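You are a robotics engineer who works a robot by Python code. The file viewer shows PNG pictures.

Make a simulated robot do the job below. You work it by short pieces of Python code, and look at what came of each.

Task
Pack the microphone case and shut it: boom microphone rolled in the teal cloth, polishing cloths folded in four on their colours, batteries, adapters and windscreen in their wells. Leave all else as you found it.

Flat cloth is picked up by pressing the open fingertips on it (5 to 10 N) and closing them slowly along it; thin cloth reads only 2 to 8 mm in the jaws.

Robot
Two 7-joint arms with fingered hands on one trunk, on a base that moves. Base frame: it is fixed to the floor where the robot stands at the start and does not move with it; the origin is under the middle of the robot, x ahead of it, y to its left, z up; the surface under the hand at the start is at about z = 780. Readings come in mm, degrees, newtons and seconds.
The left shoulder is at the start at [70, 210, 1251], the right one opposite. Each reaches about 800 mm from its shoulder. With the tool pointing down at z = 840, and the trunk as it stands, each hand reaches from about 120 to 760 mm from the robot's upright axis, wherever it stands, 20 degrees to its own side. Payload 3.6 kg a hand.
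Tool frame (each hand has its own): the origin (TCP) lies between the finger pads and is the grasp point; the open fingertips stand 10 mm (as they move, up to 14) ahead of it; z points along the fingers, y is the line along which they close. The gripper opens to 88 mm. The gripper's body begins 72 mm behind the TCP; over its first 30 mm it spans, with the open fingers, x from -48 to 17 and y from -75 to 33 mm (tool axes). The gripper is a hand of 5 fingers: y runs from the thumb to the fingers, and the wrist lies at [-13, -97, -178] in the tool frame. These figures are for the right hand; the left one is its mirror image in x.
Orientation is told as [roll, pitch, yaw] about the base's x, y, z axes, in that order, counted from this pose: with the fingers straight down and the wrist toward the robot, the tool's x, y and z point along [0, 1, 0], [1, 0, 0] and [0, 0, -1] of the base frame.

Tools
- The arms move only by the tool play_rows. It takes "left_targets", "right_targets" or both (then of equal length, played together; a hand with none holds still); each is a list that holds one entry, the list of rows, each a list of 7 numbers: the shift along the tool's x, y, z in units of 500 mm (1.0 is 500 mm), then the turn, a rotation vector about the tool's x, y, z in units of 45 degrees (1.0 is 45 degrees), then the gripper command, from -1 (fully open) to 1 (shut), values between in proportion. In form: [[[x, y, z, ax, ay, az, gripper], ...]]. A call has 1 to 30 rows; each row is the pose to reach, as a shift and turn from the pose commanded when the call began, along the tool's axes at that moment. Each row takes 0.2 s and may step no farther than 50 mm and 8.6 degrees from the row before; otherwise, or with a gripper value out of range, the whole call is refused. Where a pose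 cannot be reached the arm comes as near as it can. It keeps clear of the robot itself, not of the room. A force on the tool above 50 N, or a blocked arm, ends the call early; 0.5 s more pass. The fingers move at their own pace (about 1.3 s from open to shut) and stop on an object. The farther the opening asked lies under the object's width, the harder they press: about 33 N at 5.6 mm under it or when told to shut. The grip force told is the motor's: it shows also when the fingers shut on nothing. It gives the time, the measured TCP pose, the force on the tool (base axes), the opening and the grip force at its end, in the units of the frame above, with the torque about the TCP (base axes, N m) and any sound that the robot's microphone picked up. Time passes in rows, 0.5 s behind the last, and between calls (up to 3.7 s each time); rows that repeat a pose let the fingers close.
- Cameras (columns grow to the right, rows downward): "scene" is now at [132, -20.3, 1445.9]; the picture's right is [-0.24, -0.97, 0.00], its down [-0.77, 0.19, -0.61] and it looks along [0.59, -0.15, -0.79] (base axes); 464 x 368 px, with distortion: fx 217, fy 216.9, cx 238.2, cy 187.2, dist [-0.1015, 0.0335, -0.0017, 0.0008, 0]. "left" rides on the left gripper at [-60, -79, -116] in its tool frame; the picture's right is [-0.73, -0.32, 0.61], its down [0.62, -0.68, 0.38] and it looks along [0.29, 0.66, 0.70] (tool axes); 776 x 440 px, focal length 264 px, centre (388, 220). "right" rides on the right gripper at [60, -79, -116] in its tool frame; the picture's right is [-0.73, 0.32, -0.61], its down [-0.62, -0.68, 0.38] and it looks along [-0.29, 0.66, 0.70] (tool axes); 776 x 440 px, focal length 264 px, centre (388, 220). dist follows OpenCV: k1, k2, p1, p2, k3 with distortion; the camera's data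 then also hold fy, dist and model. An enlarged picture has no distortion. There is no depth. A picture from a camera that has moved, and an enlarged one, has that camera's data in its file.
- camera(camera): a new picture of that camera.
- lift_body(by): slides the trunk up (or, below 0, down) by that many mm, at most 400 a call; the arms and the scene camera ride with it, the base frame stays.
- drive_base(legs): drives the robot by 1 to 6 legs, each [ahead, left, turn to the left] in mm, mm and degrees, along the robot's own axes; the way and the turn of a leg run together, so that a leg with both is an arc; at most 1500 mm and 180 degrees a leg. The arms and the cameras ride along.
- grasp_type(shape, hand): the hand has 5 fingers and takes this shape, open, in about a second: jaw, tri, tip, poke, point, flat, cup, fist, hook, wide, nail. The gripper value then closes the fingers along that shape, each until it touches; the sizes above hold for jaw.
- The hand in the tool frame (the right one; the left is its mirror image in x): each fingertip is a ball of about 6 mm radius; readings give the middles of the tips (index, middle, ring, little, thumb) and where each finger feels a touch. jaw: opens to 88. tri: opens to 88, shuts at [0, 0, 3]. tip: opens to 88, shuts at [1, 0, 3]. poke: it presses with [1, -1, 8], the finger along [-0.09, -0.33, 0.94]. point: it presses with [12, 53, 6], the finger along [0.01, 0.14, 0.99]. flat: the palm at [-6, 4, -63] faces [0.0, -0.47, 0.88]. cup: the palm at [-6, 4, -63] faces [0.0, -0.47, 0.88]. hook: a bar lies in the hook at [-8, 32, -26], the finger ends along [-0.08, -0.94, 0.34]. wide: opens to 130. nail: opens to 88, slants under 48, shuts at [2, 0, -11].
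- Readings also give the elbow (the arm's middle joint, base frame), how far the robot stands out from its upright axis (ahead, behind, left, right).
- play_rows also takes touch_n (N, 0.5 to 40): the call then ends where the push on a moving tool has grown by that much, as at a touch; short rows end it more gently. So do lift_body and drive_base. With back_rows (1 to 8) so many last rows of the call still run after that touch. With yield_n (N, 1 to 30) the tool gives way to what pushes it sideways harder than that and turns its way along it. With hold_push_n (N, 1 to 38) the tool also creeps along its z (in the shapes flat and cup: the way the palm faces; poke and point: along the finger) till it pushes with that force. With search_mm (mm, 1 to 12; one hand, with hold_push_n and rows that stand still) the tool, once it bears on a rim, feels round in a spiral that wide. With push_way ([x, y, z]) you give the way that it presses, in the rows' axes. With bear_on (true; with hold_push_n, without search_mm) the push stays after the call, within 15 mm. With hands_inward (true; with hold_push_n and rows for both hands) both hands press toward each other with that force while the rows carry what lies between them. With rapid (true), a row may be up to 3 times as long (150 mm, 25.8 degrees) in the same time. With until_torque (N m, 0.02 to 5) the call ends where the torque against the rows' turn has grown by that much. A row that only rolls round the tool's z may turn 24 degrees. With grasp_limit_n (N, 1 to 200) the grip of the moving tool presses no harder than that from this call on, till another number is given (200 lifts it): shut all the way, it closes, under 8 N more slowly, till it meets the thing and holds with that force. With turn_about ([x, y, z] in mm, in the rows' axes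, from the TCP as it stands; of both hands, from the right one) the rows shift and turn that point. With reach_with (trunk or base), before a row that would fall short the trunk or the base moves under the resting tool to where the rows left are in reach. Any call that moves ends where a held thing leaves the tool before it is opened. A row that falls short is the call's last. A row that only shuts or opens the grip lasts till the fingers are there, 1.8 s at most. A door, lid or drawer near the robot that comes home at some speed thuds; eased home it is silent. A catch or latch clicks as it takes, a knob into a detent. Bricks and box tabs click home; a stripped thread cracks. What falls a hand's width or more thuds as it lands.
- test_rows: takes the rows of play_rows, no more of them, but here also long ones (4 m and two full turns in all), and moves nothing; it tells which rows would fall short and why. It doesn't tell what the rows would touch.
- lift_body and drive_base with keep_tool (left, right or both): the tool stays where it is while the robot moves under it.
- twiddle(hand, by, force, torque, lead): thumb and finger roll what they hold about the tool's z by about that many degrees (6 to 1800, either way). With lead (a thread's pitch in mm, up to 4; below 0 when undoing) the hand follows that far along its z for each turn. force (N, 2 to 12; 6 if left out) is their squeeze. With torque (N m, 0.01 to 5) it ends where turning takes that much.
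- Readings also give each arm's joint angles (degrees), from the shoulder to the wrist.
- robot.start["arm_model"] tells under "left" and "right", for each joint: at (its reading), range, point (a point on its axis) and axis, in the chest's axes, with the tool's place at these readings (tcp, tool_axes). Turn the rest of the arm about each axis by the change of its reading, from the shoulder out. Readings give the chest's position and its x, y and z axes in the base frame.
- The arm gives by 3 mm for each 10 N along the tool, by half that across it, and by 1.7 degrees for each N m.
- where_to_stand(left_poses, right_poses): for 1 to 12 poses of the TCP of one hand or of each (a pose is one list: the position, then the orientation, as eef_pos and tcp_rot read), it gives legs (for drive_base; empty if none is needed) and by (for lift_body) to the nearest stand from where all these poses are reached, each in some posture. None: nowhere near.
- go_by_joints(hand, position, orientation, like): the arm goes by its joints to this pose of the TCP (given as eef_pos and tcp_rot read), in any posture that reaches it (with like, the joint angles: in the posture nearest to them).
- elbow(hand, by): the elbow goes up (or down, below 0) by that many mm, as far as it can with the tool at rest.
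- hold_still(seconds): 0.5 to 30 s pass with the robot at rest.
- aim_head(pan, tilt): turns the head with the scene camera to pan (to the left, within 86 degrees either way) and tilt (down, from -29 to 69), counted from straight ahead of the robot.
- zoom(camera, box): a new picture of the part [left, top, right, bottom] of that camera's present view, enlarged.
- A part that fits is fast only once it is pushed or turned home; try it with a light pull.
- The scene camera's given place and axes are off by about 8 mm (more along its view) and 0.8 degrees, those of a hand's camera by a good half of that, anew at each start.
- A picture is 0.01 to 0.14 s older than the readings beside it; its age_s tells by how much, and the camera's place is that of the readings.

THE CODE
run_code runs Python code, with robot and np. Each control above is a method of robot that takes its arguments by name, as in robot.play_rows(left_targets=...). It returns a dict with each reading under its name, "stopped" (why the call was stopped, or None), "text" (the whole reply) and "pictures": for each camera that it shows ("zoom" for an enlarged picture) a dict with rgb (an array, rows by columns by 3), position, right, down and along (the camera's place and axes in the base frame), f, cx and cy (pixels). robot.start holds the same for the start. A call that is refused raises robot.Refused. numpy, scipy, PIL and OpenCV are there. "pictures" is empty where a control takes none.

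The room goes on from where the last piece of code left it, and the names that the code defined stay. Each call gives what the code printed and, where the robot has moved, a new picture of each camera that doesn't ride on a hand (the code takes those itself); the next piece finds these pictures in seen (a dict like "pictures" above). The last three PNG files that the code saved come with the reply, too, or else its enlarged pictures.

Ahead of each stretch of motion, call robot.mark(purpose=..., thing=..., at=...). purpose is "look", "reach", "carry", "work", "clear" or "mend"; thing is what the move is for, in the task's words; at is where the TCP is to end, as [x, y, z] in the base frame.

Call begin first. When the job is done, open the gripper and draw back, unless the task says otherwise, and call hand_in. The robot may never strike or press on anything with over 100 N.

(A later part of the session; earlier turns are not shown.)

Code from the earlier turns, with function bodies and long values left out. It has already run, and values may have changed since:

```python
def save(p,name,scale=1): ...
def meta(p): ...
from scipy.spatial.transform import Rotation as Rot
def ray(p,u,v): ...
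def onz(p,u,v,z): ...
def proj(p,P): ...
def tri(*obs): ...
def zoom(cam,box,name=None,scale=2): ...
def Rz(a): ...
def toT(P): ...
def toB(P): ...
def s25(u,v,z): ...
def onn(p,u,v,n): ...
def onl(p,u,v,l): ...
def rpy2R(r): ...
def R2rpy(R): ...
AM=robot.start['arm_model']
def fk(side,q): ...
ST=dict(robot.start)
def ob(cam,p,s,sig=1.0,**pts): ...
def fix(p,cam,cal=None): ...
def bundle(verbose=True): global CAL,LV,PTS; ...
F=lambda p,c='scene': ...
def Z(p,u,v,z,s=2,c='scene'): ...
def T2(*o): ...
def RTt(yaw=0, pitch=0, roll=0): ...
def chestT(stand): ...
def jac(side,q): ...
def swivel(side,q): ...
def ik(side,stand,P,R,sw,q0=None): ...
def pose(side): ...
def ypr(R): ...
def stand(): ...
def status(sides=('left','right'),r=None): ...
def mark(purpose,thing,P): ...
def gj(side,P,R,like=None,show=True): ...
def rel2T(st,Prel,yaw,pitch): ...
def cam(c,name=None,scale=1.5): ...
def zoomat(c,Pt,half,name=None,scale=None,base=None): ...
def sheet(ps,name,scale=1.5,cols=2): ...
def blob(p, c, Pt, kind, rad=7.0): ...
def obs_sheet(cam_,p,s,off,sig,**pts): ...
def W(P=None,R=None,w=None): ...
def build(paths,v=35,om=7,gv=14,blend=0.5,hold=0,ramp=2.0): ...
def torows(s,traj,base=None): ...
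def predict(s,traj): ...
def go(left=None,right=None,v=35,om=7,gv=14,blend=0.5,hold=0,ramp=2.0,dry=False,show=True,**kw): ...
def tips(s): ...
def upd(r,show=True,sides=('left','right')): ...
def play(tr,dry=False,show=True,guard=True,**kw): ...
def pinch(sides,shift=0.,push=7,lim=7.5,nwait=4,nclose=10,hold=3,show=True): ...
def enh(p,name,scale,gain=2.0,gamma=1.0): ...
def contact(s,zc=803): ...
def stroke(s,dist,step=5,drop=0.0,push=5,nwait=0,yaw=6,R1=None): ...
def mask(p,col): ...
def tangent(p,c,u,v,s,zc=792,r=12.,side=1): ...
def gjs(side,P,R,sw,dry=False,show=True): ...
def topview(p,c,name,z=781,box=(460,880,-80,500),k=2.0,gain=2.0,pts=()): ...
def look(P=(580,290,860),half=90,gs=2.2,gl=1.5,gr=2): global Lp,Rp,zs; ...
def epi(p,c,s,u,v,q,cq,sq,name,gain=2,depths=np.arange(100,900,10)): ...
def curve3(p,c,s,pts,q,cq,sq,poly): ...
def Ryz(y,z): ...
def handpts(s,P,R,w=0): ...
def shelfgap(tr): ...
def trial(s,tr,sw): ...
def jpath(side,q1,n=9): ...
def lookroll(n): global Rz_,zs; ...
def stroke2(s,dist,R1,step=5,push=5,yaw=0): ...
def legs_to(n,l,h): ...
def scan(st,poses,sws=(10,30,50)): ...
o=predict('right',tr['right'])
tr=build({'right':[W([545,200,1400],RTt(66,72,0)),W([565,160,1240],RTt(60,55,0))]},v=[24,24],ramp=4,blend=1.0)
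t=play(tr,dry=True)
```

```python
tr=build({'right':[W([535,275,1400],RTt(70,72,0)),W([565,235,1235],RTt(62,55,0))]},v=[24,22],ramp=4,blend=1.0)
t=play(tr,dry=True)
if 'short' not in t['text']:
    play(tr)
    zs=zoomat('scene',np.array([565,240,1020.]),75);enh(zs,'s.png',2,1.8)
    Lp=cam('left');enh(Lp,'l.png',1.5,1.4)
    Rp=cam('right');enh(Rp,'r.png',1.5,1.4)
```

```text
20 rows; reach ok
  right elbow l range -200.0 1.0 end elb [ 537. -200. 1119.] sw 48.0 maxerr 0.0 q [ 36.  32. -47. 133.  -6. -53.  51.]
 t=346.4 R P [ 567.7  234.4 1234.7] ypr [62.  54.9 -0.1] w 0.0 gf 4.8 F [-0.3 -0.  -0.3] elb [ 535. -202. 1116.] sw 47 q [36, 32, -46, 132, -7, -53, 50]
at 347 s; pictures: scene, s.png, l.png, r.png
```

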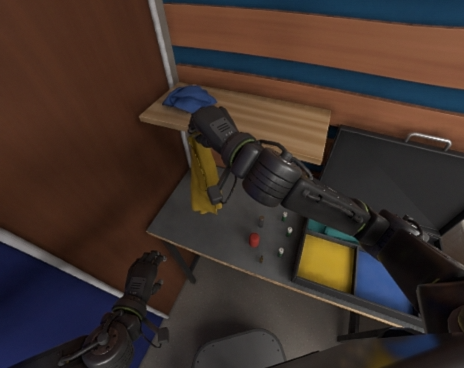

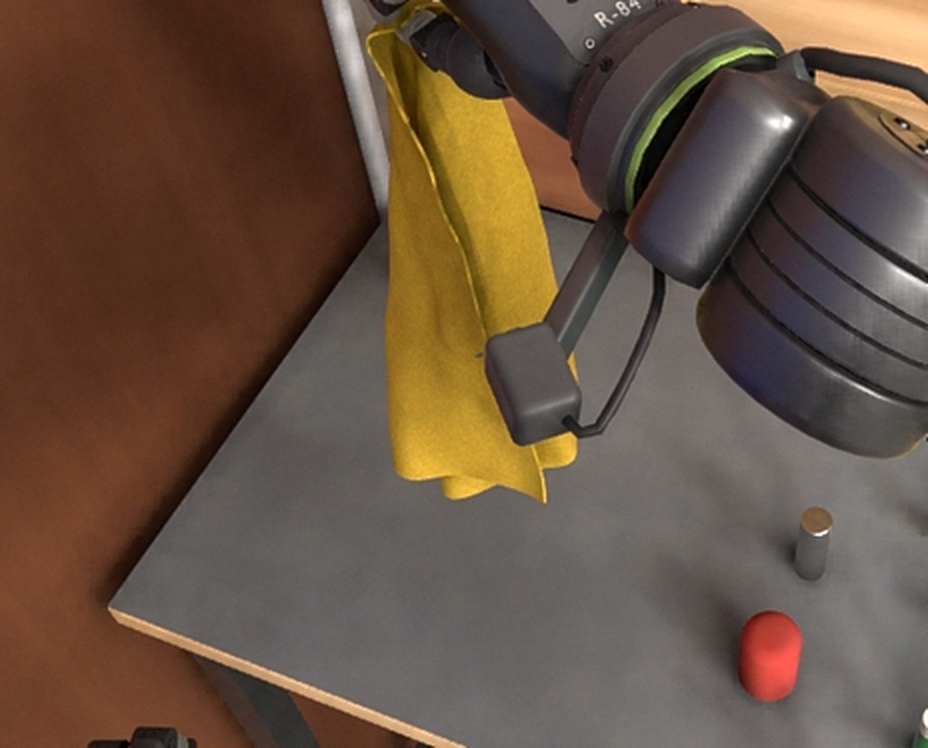

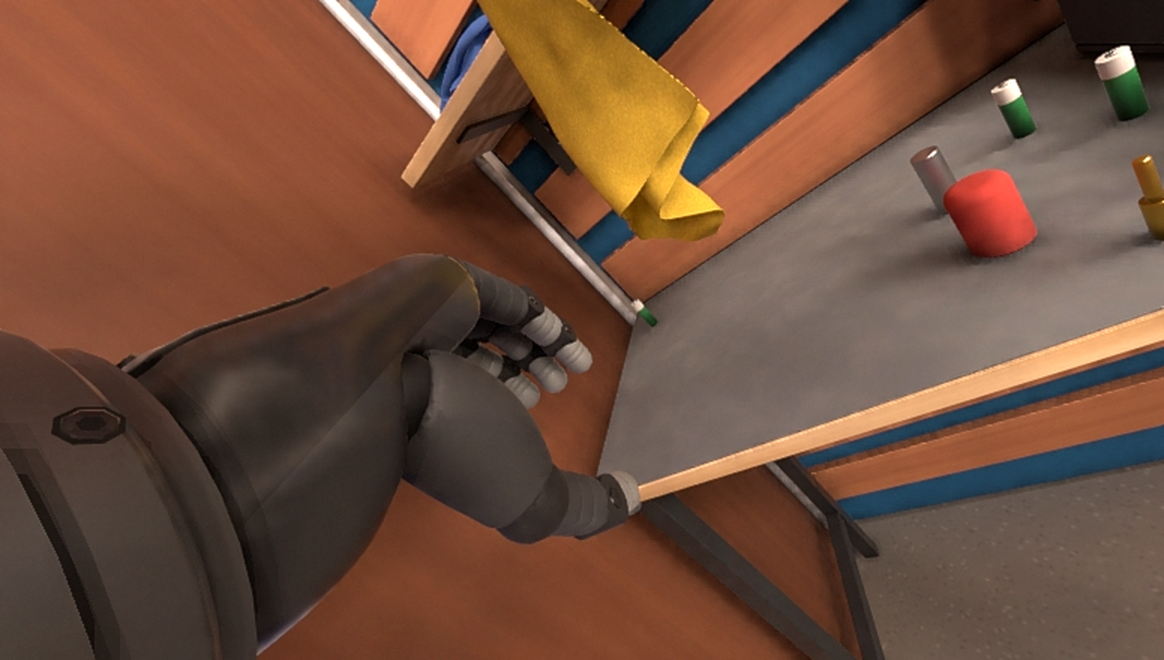

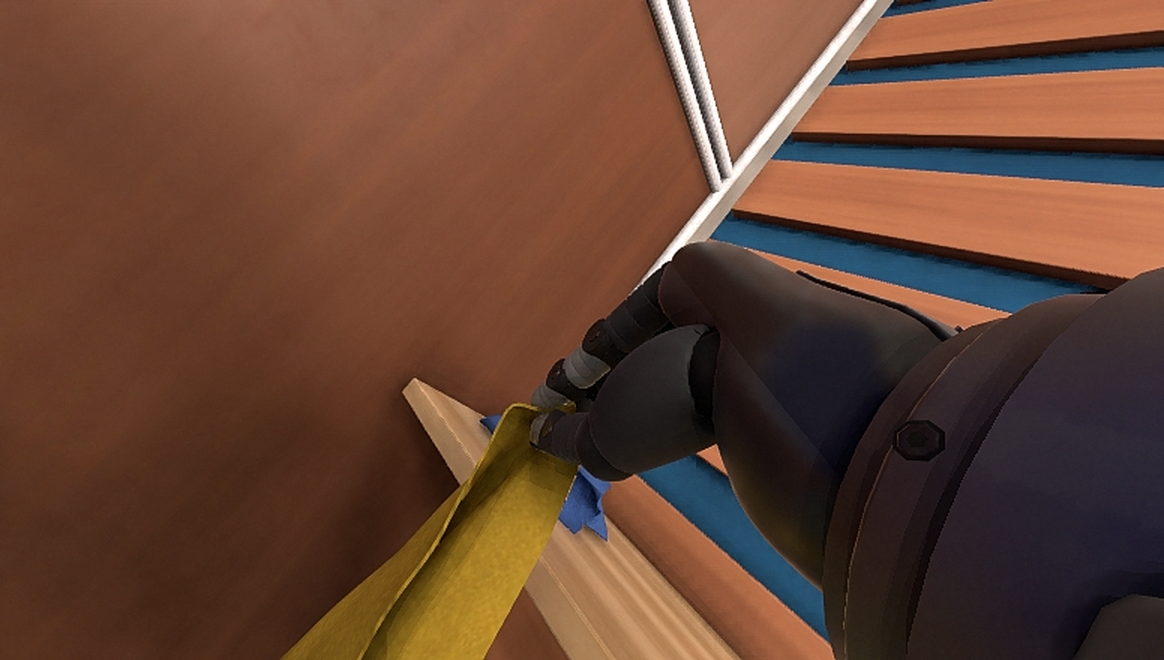

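```python
def pair(P,hs=40,hl=90):
    global zs,Lz
    zs=zoomat('scene',P,hs);enh(zs,'s.png',2,1.8)
    Lz=zoomat('left',P,hl);enh(Lz,'l.png',1.5,1.4)
F0,e=T2((zs,'scene',2,546,502),(Lp,'left',1.5,699,100));print(F0,e)
print(curve3(zs,'scene',2,[(546,502),(500,485),(460,474),(420,480),(398,472)],Lp,'left',1.5,[(699,100),(680,130),(655,165),(635,195),(620,214)]).round(1))
pair(F0+[0,20,0],40,110)
```

```text
[523.4 188.2 999. ] [0.8, 0.8]
[[523.4 188.2 999.    1.7]
 [527.5 213.1 992.1   0.1]
 [529.2 235.6 986.4   0.2]
 [521.8 253.5 982.    0.1]
 [523.2 266.4 979.5   0.1]]
at 347 s; pictures: s.png, l.png
```

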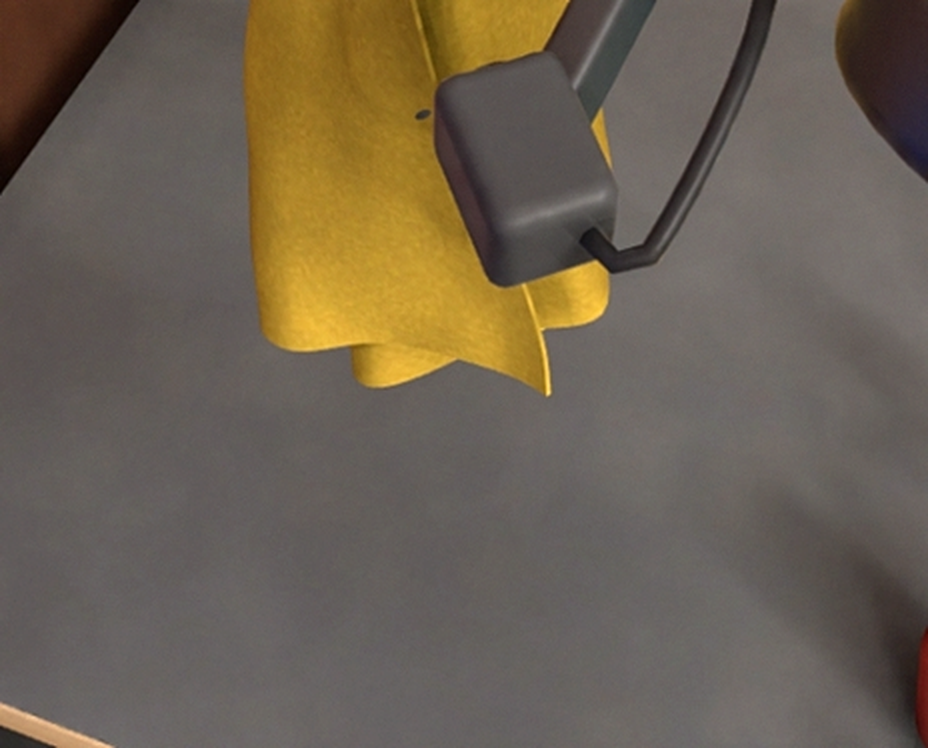

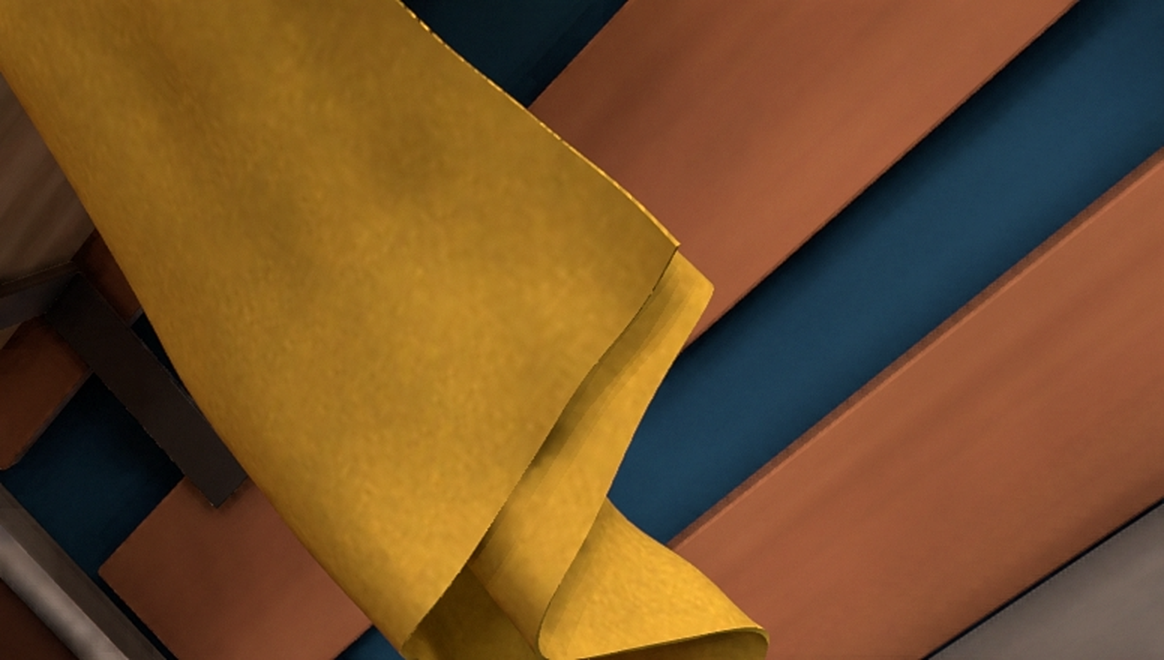

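```python
def RH(psi,el=0,tw=90):
    # fingers point along yaw psi, elevation el; tw=0: thumb below, tw=90: thumb on the right (left hand's handshake)
    z=np.array([np.cos(np.radians(el))*np.cos(np.radians(psi)),np.cos(np.radians(el))*np.sin(np.radians(psi)),np.sin(np.radians(el))])
    lft=np.array([-np.sin(np.radians(psi)),np.cos(np.radians(psi)),0]);up=np.cross(z,lft)
    y=np.cos(np.radians(tw))*up+np.sin(np.radians(tw))*lft
    return np.stack([np.cross(y,z),y,z],1)
st=stand();rg=np.array(AM['left']['range'])
for P_ in ([527,200,1008],[505,290,1008]):
  for psi in (10,25,40,55):
    for el,tw in ((10,90),(25,70),(25,110)):
        R_=RH(psi,el,tw);best=None
        for sw in (-10,15,40):
            q,e,E,s=ik('left',st,P_,R_,sw,np.array([10,0,-40,90,-60,-30,0.]));m=np.minimum(q-rg[:,0],rg[:,1]-q).min()
            if best is None or m-5*e>best[0]: best=(m-5*e,q,E,s)
        print(P_,psi,el,tw,'margin',round(best[0]),best[1].round(),best[2].round(),'ydir',R_[:,1].round(2))
```

```text
[527, 200, 1008] 10 10 90 margin 18 [ -5.  -5. -44.  85.  71.  58.  17.] [  91.  124. 1020.] ydir [-0.2  1.   0. ]
[527, 200, 1008] 10 25 70 margin 3 [  4. -11. -39.  57.  41.  78.  37.] [ 146.  125. 1030.] ydir [-0.3  0.9  0.3]
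[527, 200, 1008] 10 25 110 margin 18 [  -4.   -5.  -43.   81. -113.  -56. -134.] [  96.  125. 1021.] ydir [-0.   0.9 -0.3]
[527, 200, 1008] 25 10 90 margin 4 [  1. -12. -47.  74.  73.  77.  15.] [ 135.  110. 1029.] ydir [-0.4  0.9  0. ]
[527, 200, 1008] 25 25 70 margin -88 [  1. -23. -22.  55.  28.  81.  34.] [ 167.   74. 1047.] ydir [-0.5  0.8  0.3]
[527, 200, 1008] 25 25 110 margin 6 [   2.  -12.  -46.   70. -109.  -75. -137.] [ 140.  111. 1030.] ydir [-0.3  0.9 -0.3]
[527, 200, 1008] 40 10 90 margin -104 [ -1. -23. -35.  67.  61.  81.  17.] [ 159.   63. 1049.] ydir [-0.6  0.8  0. ]
[527, 200, 1008] 40 25 70 margin -312 [ -2. -23. -23.  63.  34.  81.  21.] [ 157.   67. 1047.] ydir [-0.7  0.6  0.3]
[527, 200, 1008] 40 25 110 margin -88 [   1.  -23.  -35.   62. -119.  -81. -136.] [ 168.   69. 1050.] ydir [-0.5  0.8 -0.3]
[527, 200, 1008] 55 10 90 margin -406 [ -4. -23. -31.  73.  61.  81.  12.] [ 150.   58. 1048.] ydir [-0.8  0.6  0. ]
[527, 200, 1008] 55 25 70 margin -559 [ -4. -23. -23.  69.  36.  81.  11.] [ 150.   62. 1046.] ydir [-0.8  0.4  0.3]
[527, 200, 1008] 55 25 110 margin -383 [  -2.  -23.  -31.   69. -119.  -81. -141.] [ 158.   64. 1048.] ydir [-0.7  0.7 -0.3]
[505, 290, 1008] 10 10 90 margin 21 [  2.  11. -46.  91.  87.  60.  17.] [  69.  214. 1021.] ydir [-0.2  1.   0. ]
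[505, 290, 1008] 10 25 70 margin 14 [  1.  -7. -24.  65.  33.  67.  47.] [ 121.  143. 1022.] ydir [-0.3  0.9  0.3]
[505, 290, 1008] 10 25 110 margin 24 [   2.   11.  -46.   88.  -97.  -57. -134.] [  73.  212. 1021.] ydir [-0.   0.9 -0.3]
[505, 290, 1008] 25 10 90 margin 17 [ -3.  -6. -34.  84.  71.  63.  16.] [ 102.  129. 1021.] ydir [-0.4  0.9  0. ]
[505, 290, 1008] 25 25 70 margin -1 [  6. -11. -27.  57.  43.  81.  34.] [ 155.  138. 1031.] ydir [-0.5  0.8  0.3]
[505, 290, 1008] 25 25 110 margin 17 [  -2.   -6.  -33.   80. -111.  -61. -135.] [ 107.  130. 1021.] ydir [-0.3  0.9 -0.3]
[505, 290, 1008] 40 10 90 margin 0 [  4. -13. -35.  72.  73.  81.  15.] [ 150.  120. 1032.] ydir [-0.6  0.8  0. ]
[505, 290, 1008] 40 25 70 margin -127 [  4. -23.  -9.  57.  28.  81.  31.] [ 179.   90. 1047.] ydir [-0.7  0.6  0.3]
[505, 290, 1008] 40 25 110 margin 1 [   5.  -12.  -35.   68. -108.  -80. -137.] [ 155.  125. 1032.] ydir [-0.5  0.8 -0.3]
[505, 290, 1008] 55 10 90 margin -164 [  3. -23. -21.  69.  61.  81.  16.] [ 174.   80. 1048.] ydir [-0.8  0.6  0. ]
[505, 290, 1008] 55 25 70 margin -360 [  2. -23. -11.  64.  34.  81.  19.] [ 172.   85. 1046.] ydir [-0.8  0.4  0.3]
[505, 290, 1008] 55 25 110 margin -140 [   5.  -23.  -21.   64. -120.  -81. -136.] [ 183.   86. 1050.] ydir [-0.7  0.7 -0.3]
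at 347 s; pictures: none, as the robot has not moved
```

```python
def tw(R,a): return R@Rot.from_euler('z',a,degrees=True).as_matrix()
PR,RR=pose('right')
RL=RH(15,5,90)
tr=build({'right':[W(PR+[-3,10,0],tw(RTt(60,55,0),28)),W(PR+[-5,22,0],tw(RTt(58,55,0),55))],
          'left':[W([400,250,985],RH(15,-25,45),44),W([440,232,1008],RL,44)]},v=20,om=7.5,ramp=3)
play(tr,dry=True);print(predict('left',tr['left'])[::3].round());print(predict('right',tr['right'])[::5].round())
```

```text
18 rows; left hand would fall short: row 15, 16, 17, 18 (row 15: joint 7 at its end (1 is at the shoulder); short by 5.0 mm and 6.0 degrees; another posture of the arm reaches the last pose; with reach_with the robot looks for a place from which the rows are in reach)
  right elbow l range -196.0 -42.0 end elb [ 373.  -42. 1058.] sw 6.0 maxerr 0.0 q [ 22. -11. -39. 123. -45. -81.  70.]
  left elbow l range 153.0 447.0 end elb [  46.  407. 1138.] sw 80.0 maxerr 192.3 q [ 32.  49. -85. 111. -57. -81. 163.]
[[ -32.  402. 1157.   78.    0.   16.   60.  -80.  133.  -46.  -58.   93.]
 [ -31.  380. 1129.   67.    0.   11.   55.  -77.  129.  -60.  -63.  110.]
 [ -18.  344. 1090.   48.    0.    6.   45.  -75.  121.  -73.  -72.  128.]
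 [   3.  306. 1060.   34.    0.    4.   35.  -72.  114.  -81.  -80.  146.]
 [  14.  270. 1041.   24.    0.    1.   27.  -67.  109.  -84.  -80.  165.]
 [  35.  447. 1208.  113.  192.   53.   59. -112.  109.  -57.  -81.  167.]]
[[ 534. -196. 1116.   47.    0.   36.   31.  -46.  132.   -7.  -54.   50.]
 [ 497. -155. 1083.   36.    0.   31.   20.  -44.  132.  -18.  -65.   57.]
 [ 452. -104. 1064.   24.    0.   28.    7.  -43.  129.  -30.  -76.   65.]
 [ 384.  -50. 1057.    8.    0.   23.   -9.  -39.  124.  -43.  -81.   70.]]
at 347 s; pictures: scene
```

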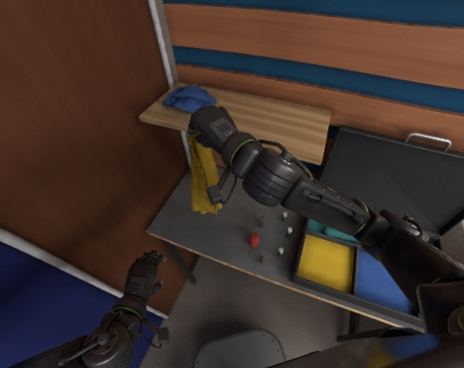

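```python
for yw,pt,a in ((68,62,70),(72,62,75),(66,65,65),(75,60,80)):
    tr=build({'right':[W(PR+[0,20,0],tw(RTt(yw,pt,0),a))]},v=20,om=7.5,ramp=3);o=predict('right',tr['right']);print(yw,pt,a,o[-1].round(),o[:,4].max().round())
PLr=np.array([440,235,1008.])
q,e,E,s=ik('left',stand(),PLr,RL,20,np.array([0,0,-44,90,71,58,17.]));print(q.round(),e,E.round());jpath('left',q);qL=q
```

```text
68 62 70 [ 387.  -59. 1054.    8.    0.   22.   -7.  -37.  126.  -36.  -80.   83.] 0.0
72 62 75 [ 380.  -53. 1054.    5.    0.   21.   -9.  -34.  127.  -32.  -80.   82.] 0.0
66 65 65 [ 380.  -71. 1047.    7.    0.   19.   -6.  -37.  126.  -40.  -73.   83.] 0.0
75 60 80 [ 341.  -26. 1061.   -6.    0.   18.  -18.  -28.  127.  -32.  -80.   73.] 0.0
[  0.  18. -63. 103.  94.  81.   7.] 0.19279433554046108 [  39.  231. 1026.]
   tcp [348. 264. 959.] ypr [18. 30.  0.] elb [ -32.  403. 1158.]
   tcp [348. 182. 920.] ypr [  8.  19. -12.] elb [ -22.  389. 1135.]
   tcp [348. 102. 923.] ypr [  0.  18. -29.] elb [ -12.  373. 1113.]
   tcp [359.  43. 963.] ypr [  0.  24. -48.] elb [  -2.  354. 1093.]
   tcp [ 383.   23. 1020.] ypr [ 12.  31. -70.] elb [   7.  333. 1075.]
   tcp [ 415.   47. 1071.] ypr [ 35.  32. -93.] elb [  15.  309. 1059.]
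   tcp [ 444.  106. 1092.] ypr [  61.   24. -107.] elb [  24.  284. 1045.]
   tcp [ 456.  178. 1070.] ypr [  83.   11. -108.] elb [  31.  258. 1034.]
   tcp [ 440.  235. 1008.] ypr [105.   0. -95.] elb [  39.  231. 1026.]
at 347 s; pictures: none, as the robot has not moved
```

```python
for psi,el,t_,sw in ((0,-5,85,10),(5,-10,80,0),(0,-15,75,20)):
    R_=RH(psi,el,t_);q,e,E,s=ik('left',stand(),[440,245,1012],R_,sw,np.array([0,0,-44,90,71,58,17.]));print(psi,el,t_,q.round(),round(e,1),E.round());jpath('left',q,5)
R_=RH(10,-25,30);q,e,E,s=ik('left',stand(),[410,255,1000],R_,15,np.array([-13,10,-30,115,30,10,0.]));print(q.round(),round(e,1),E.round());jpath('left',q,5);qL=q
q0=ST['left_joint angles'];P0=ST['left_eef_pos'];R0=ST['left_tcp_rot']
```

```text
0 -5 85 [-13.  21. -44. 114.  97.  50.  -8.] 0.0 [ -24.  211. 1035.]
   tcp [348. 264. 959.] ypr [18. 30.  0.] elb [ -32.  403. 1158.]
   tcp [349. 126. 924.] ypr [  3.  16. -23.] elb [ -23.  369. 1114.]
   tcp [ 382.   47. 1003.] ypr [ 10.  27. -57.] elb [ -19.  324. 1077.]
   tcp [ 439.  110. 1076.] ypr [ 50.  27. -89.] elb [ -20.  270. 1050.]
   tcp [ 440.  245. 1012.] ypr [ 90.   5. -85.] elb [ -24.  211. 1035.]
5 -10 80 [-17.  15. -40. 115.  95.  49. -19.] 0.0 [ -21.  176. 1030.]
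   tcp [348. 264. 959.] ypr [18. 30.  0.] elb [ -32.  403. 1158.]
   tcp [355. 119. 929.] ypr [  1.  18. -22.] elb [ -21.  363. 1107.]
   tcp [ 393.   39. 1014.] ypr [  9.  32. -55.] elb [ -17.  309. 1067.]
   tcp [ 449.  110. 1088.] ypr [ 55.  32. -88.] elb [ -18.  245. 1040.]
   tcp [ 440.  245. 1012.] ypr [ 93.  10. -80.] elb [ -21.  176. 1030.]
0 -15 75 [ -8.  27. -50. 118. 106.  56. -25.] 0.0 [ -18.  250. 1042.]
   tcp [348. 264. 959.] ypr [18. 30.  0.] elb [ -32.  403. 1158.]
   tcp [341. 123. 926.] ypr [ -1.  17. -21.] elb [ -23.  375. 1120.]
   tcp [ 372.   46. 1013.] ypr [  5.  33. -53.] elb [ -18.  340. 1087.]
   tcp [ 433.  116. 1086.] ypr [ 50.  35. -85.] elb [ -17.  297. 1060.]
   tcp [ 440.  245. 1012.] ypr [ 86.  14. -74.] elb [ -18.  250. 1042.]
[-22.  25. -35. 116.  75.  36. -42.] 0.0 [ -66.  208. 1051.]
   tcp [348. 264. 959.] ypr [18. 30.  0.] elb [ -32.  403. 1158.]
   tcp [349. 156. 918.] ypr [-3. 19. -9.] elb [ -31.  368. 1116.]
   tcp [376.  84. 962.] ypr [ -8.  35. -24.] elb [ -37.  322. 1082.]
   tcp [ 421.  122. 1023.] ypr [ 21.  54. -42.] elb [ -50.  268. 1060.]
   tcp [ 410.  255. 1000.] ypr [ 64.  52. -47.] elb [ -66.  208. 1051.]
at 347 s; pictures: none, as the robot has not moved
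```

```python
RL=RH(2,-8,62)
tr=build({'right':[W(PR+[0,10,0],tw(RTt(65,58,0),35)),W(PR+[0,18,0],tw(RTt(67,63,0),70))],
          'left':[W([395,260,985],RH(8,-32,30),44),W([430,250,1012],RL,44)]},v=20,om=7.5,ramp=3)
t=play(tr,dry=True);print(predict('left',tr['left'])[::3].round())
if 'short' not in t['text']:
    mark('reach','yellow polishing cloth',[515,245,1010])
    play(tr)
    zs=zoomat('scene',np.array([545,250,1020.]),60);enh(zs,'s.png',2,1.8)
    Lp=cam('left');enh(Lp,'l.png',1.5,1.4)
```

```text
14 rows; reach ok
  right elbow l range -196.0 -60.0 end elb [ 382.  -60. 1052.] sw 7.0 maxerr 0.0 q [ 21.  -7. -37. 126. -38. -79.  84.]
  left elbow l range 320.0 402.0 end elb [  13.  320. 1065.] sw 43.0 maxerr 0.0 q [  8.  36. -72. 111. -85. -73. 167.]
[[ -32.  402. 1157.   78.    0.   16.   60.  -80.  133.  -46.  -58.   93.]
 [ -32.  386. 1137.   72.    0.   12.   56.  -77.  128.  -62.  -60.  112.]
 [ -19.  359. 1103.   59.    0.    8.   48.  -75.  120.  -78.  -66.  133.]
 [  -4.  340. 1083.   51.    0.    8.   42.  -73.  115.  -83.  -69.  152.]
 [  11.  321. 1067.   44.    0.    8.   37.  -72.  111.  -85.  -73.  167.]]
 t=350.8 R P [ 565.3  252.2 1233.7] ypr [-13.5  17.7  61.6] w 0.0 gf 4.4 F [ 0.3  0.  -0.3] elb [ 403.  -70. 1052.] sw 11 q [23, -4, -39, 126, -37, -80, 87]
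 t=350.8 L P [ 429.8  249.5 1010.4] ypr [ 87.6  27.9 -80.6] w 44.1 gf 0.1 F [ 0.2 -0.8  0.9] elb [   3.  301. 1058.] sw 37 q [2, 35, -65, 111, -88, -68, 167]
at 353 s; pictures: scene, s.png, l.png
```

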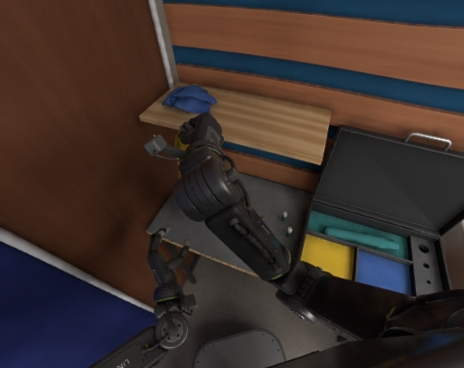

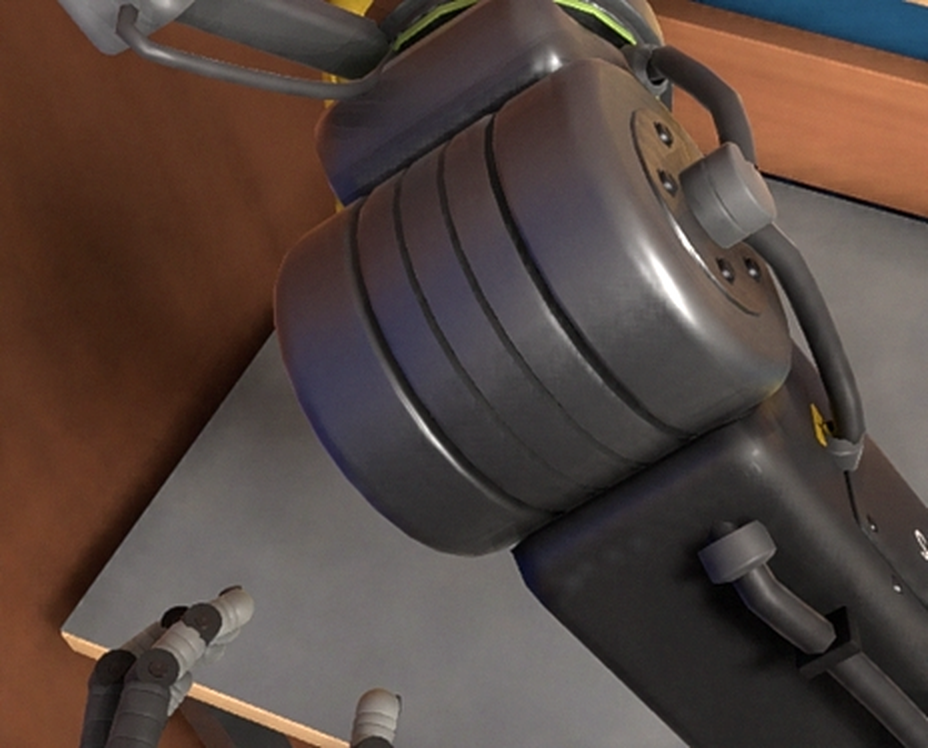

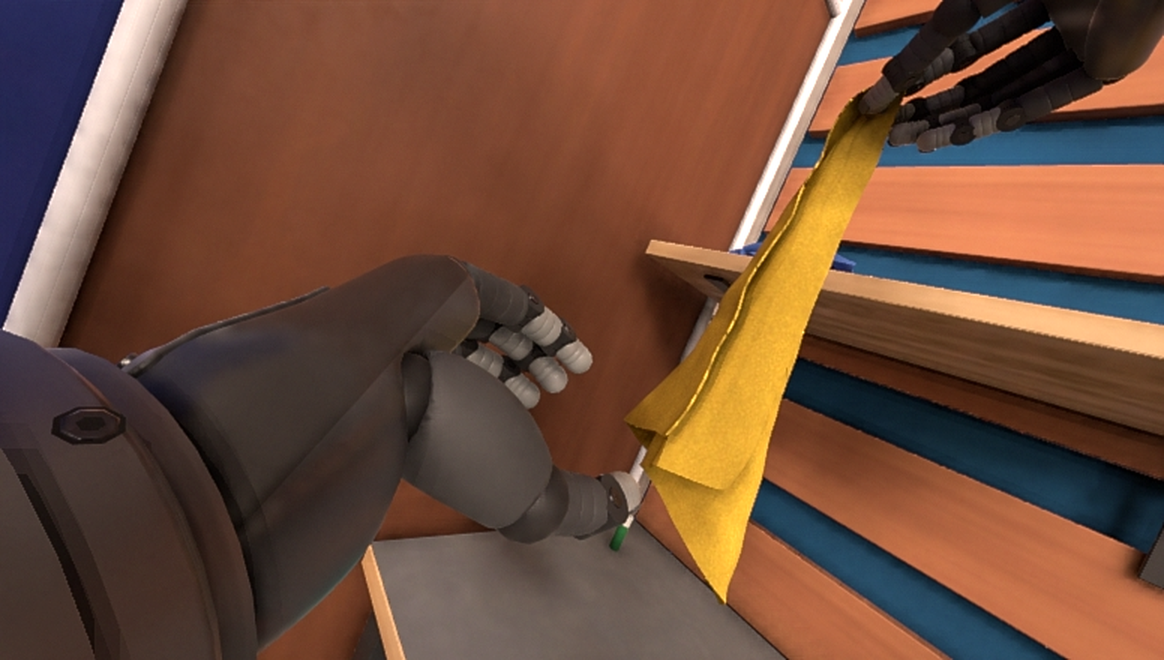

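```python
Lz=zoom('left',[380,230,560,332]);enh(Lz,'a.png',1.5,1.4)
Lz2=zoom('left',[380,30,740,234]);enh(Lz2,'b.png',1.5,1.4)
Rp=cam('right');enh(Rp,'r.png',1.5,1.4)
```

```text
at 356 s; pictures: a.png, b.png, r.png
```

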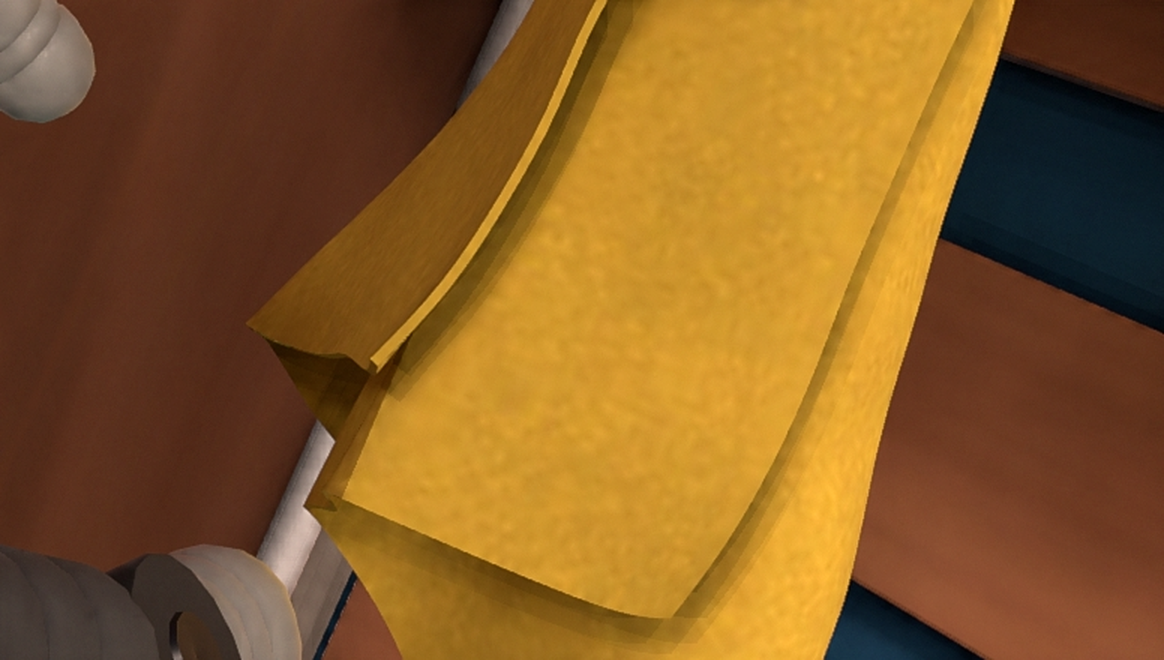

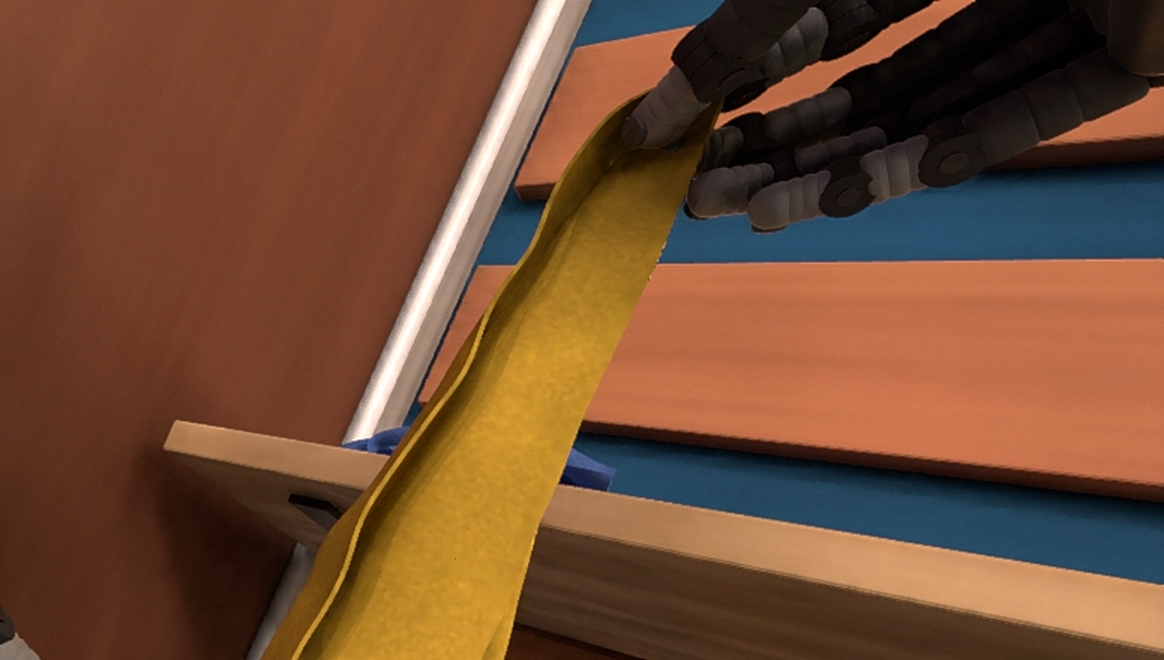

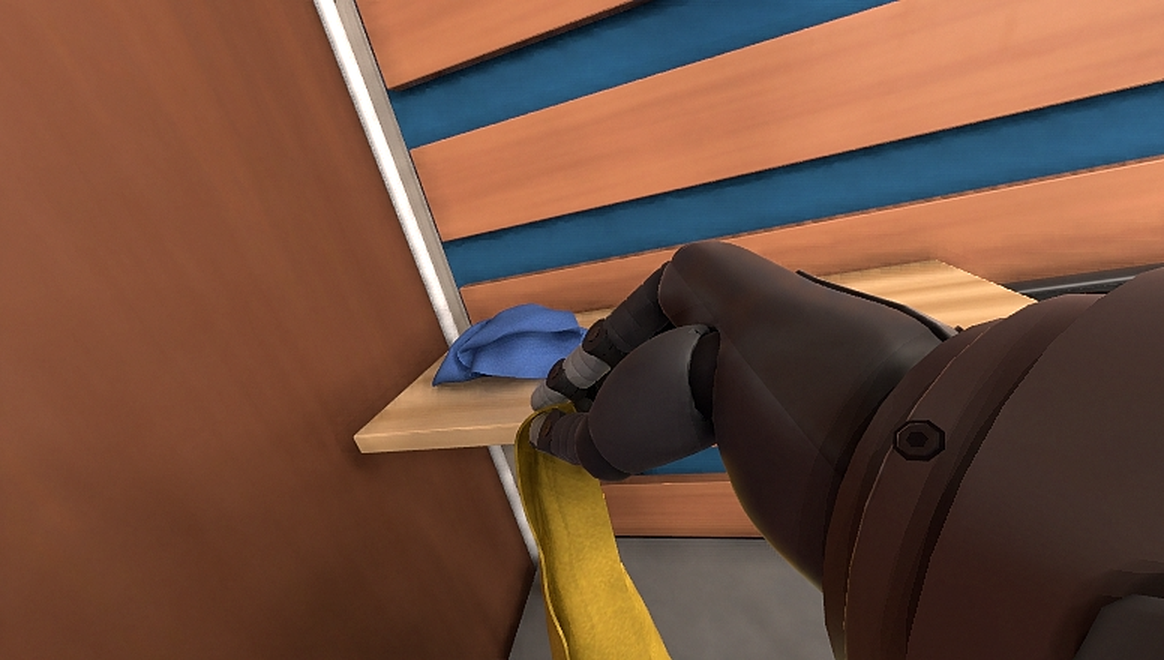

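```python
o,d=ray(fix(Lz,'left'),374/1.5,367/1.5);o=toT(o);d=toT(d);print(o.round(),d.round(3))
for t_ in range(160,280,15): X=o+t_*d;print(t_,X.round(),round(np.hypot(*(X-pose('right')[0])[:2])),round(np.linalg.norm(X-pose('right')[0])))
print(curve3(Lz2,'left',1.5,[(560,190),(520,262),(480,335),(425,420),(365,510),(345,580),(305,650)],Rp,'right',1.5,[(525,422),(516,450),(522,500),(538,545),(548,590),(565,660)]).round(1))
Lz_a=Lz
```

```text
[ 321.  150. 1045.] [ 0.8  0.5 -0.2]
160 [ 454.  234. 1014.] 113 247
175 [ 466.  242. 1011.] 100 244
190 [ 479.  250. 1008.] 87 242
205 [ 491.  258. 1005.] 74 241
220 [ 503.  266. 1002.] 63 240
235 [516. 274. 999.] 54 241
250 [528. 281. 996.] 47 242
265 [541. 289. 993.] 45 245
[[ 574.3  283.3 1215.6    0.1]
 [ 590.6  294.3 1201.7    0.1]
 [ 610.1  307.2 1185.4    0.1]
 [ 629.7  324.1 1159.3    0. ]
 [ 579.7  302.2 1107.7    0. ]
 [ 595.1  310.2 1086.3    5.1]
 [ 613.   323.4 1059.2    4.7]]
at 356 s; pictures: none, as the robot has not moved
```

```python
RL=RH(14,-10,60)
tr=build({'left':[W([465,258,1004],RL,46)]},v=14,om=5)
t=play(tr,dry=True)
if 'short' not in t['text']:
    play(tr)
    Lz=zoomat('left',np.array([515,273,1003.]),100);enh(Lz,'a.png',1.5,1.4)
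    zs=zoomat('scene',np.array([500,273,1003.]),40);enh(zs,'s.png',2,1.8)
```

```text
5 rows; reach ok
  left elbow l range 263.0 300.0 end elb [  42.  263. 1034.] sw 26.0 maxerr 0.0 q [  4.  23. -62. 103. -86. -74. 158.]
 t=357.4 L P [ 465.   255.6 1006.6] ypr [ 98.3  29.3 -78.7] w 45.4 gf 0.1 F [-0.4  0.2  0. ] elb [  28.  232. 1032.] sw 17 q [-2, 19, -54, 103, -92, -67, 158]
at 358 s; pictures: scene, a.png, s.png
```

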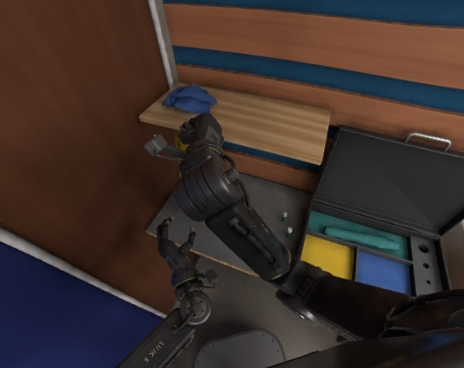

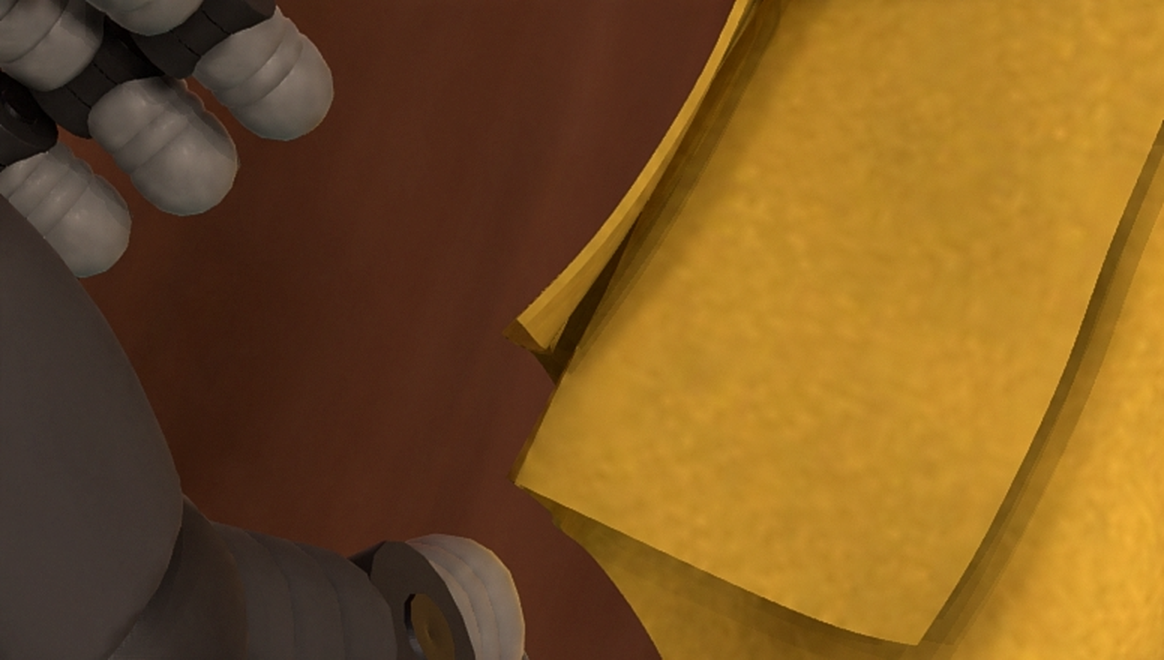

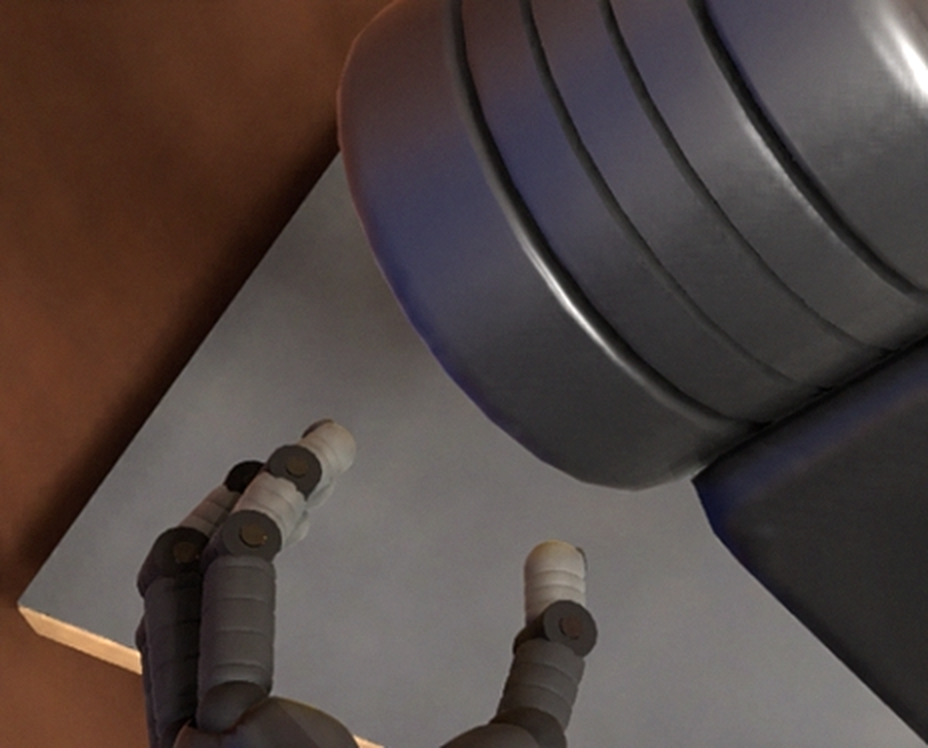

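```python
for nm,a_,b_ in (('F',(373,364),(517,322)),('pleat',(343,498),(519,485)),('G?',(673,617),(920,643))):
    print(nm,*T2((Lz_a,'left',1.5,*a_),(Lz,'left',1.5,*b_)))
o,d=ray(fix(Lz,'left'),517/1.5,322/1.5);print(toT(o).round(),toT(d).round(3),np.degrees(np.arctan2(*toT(d)[[1,0]])))
print(curve3(Lz,'left',1.5,[(517,322),(560,275),(620,205),(680,110),(735,5)],Lz_a,'left',1.5,[(373,362),(420,310),(470,243),(520,165),(560,85),(597,0)]).round(1))
```

```text
F [ 490.4  257.6 1005.7] [0.4, 0.4]
pleat [504.4 262.7 986.2] [0.3, 0.3]
G? [545.5 237.7 986.2] [0.1, 0.1]
[ 380.  137. 1039.] [ 0.7  0.7 -0.2] 47.517043397858515
[[ 490.2  257.4 1006.1    0.1]
 [ 492.5  256.5 1012.3    0.1]
 [ 497.2  257.  1021.1    0.1]
 [ 499.7  256.5 1032.9    0.1]
 [ 503.2  258.1 1045.5    0.1]]
at 358 s; pictures: none, as the robot has not moved
```

```python
RL=RH(20,-10,60)
tr=build({'left':[W([476,248,1014],RL,28),W([498,264.5,1016.5],RL,26)]},v=7,om=4)
t=play(tr,dry=True)
if 'short' not in t['text']:
    play(tr)
    Lz_b=Lz;Lz=zoomat('left',pose('left')[0],100);enh(Lz,'a.png',1.5,1.4)
    zs=zoomat('scene',np.array([500,273,1003.]),40);enh(zs,'s.png',2,1.8)
```

```text
9 rows; reach ok
  left elbow l range 207.0 229.0 end elb [  68.  212. 1021.] sw 13.0 maxerr 0.0 q [  2.  12. -52.  98. -91. -69. 154.]
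 t=359.7 L P [ 497.2  264.9 1015.3] ypr [104.4  29.7 -78.6] w 26.2 gf 0.1 F [-0.4 -0.4  0.5] elb [  67.  204. 1022.] sw 12 q [1, 11, -50, 98, -93, -68, 154]
at 360 s; pictures: scene, a.png, s.png
```

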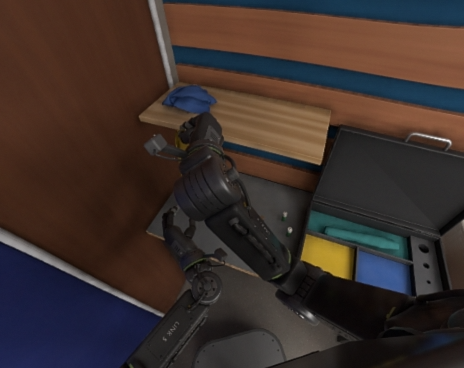

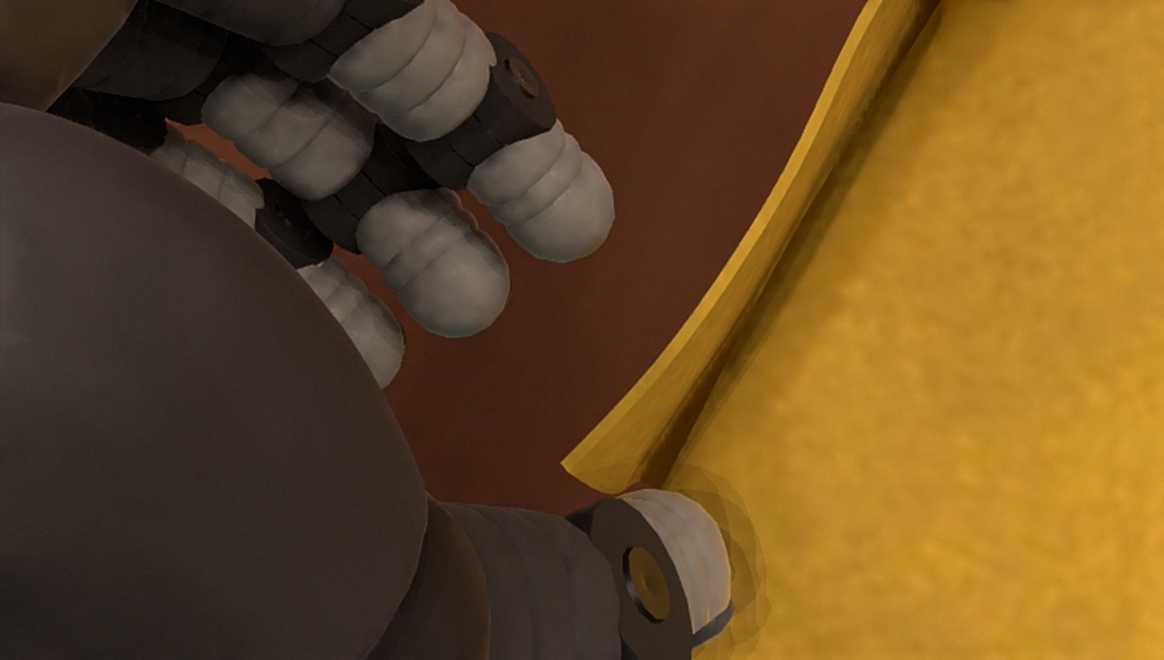

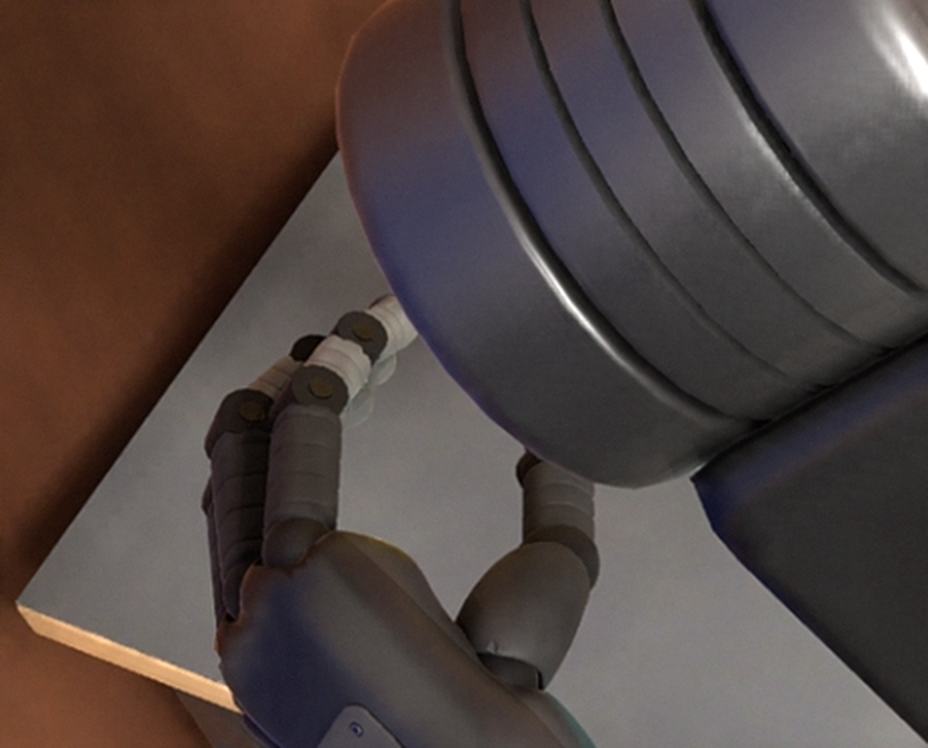

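```python
print(T2((Lz_a,'left',1.5,373,364),(Lz_b,'left',1.5,517,322),(Lz,'left',1.5,566,462)))
print(T2((Lz_b,'left',1.5,517,322),(Lz,'left',1.5,566,462)),T2((Lz_a,'left',1.5,373,364),(Lz,'left',1.5,566,462)))
o,d=ray(fix(Lz,'left'),566/1.5,462/1.5);o=toT(o);d=toT(d);P,R=pose('left')
for t_ in range(135,185,8): X=o+t_*d;print(t_,X.round(),'tool',(R.T@(X-P)).round(),'scene px',(proj(fix(zs,'scene'),toB(X))*2).round())
Lp=cam('left');enh(Lp,'l.png',1.5,1.4)
```

```text
(array([ 499. ,  264.1, 1003.3]), [0.8, 2.1, 1.3])
(array([ 505. ,  272.8, 1000.8]), [1.2, 1.2]) (array([ 500.3,  263.9, 1002.8]), [0.1, 0.1])
135 [ 492.  249. 1008.] tool [  1. -16.  -9.] scene px [538. 415.]
143 [ 495.  256. 1006.] tool [  5. -12.  -3.] scene px [523. 398.]
151 [ 499.  262. 1003.] tool [ 9. -9.  3.] scene px [509. 382.]
159 [ 503.  269. 1001.] tool [12. -5.  9.] scene px [495. 365.]
167 [507. 275. 999.] tool [16. -2. 16.] scene px [481. 350.]
175 [511. 282. 996.] tool [19.  2. 22.] scene px [468. 334.]
183 [515. 289. 994.] tool [23.  6. 28.] scene px [454. 319.]
at 360 s; pictures: l.png
```

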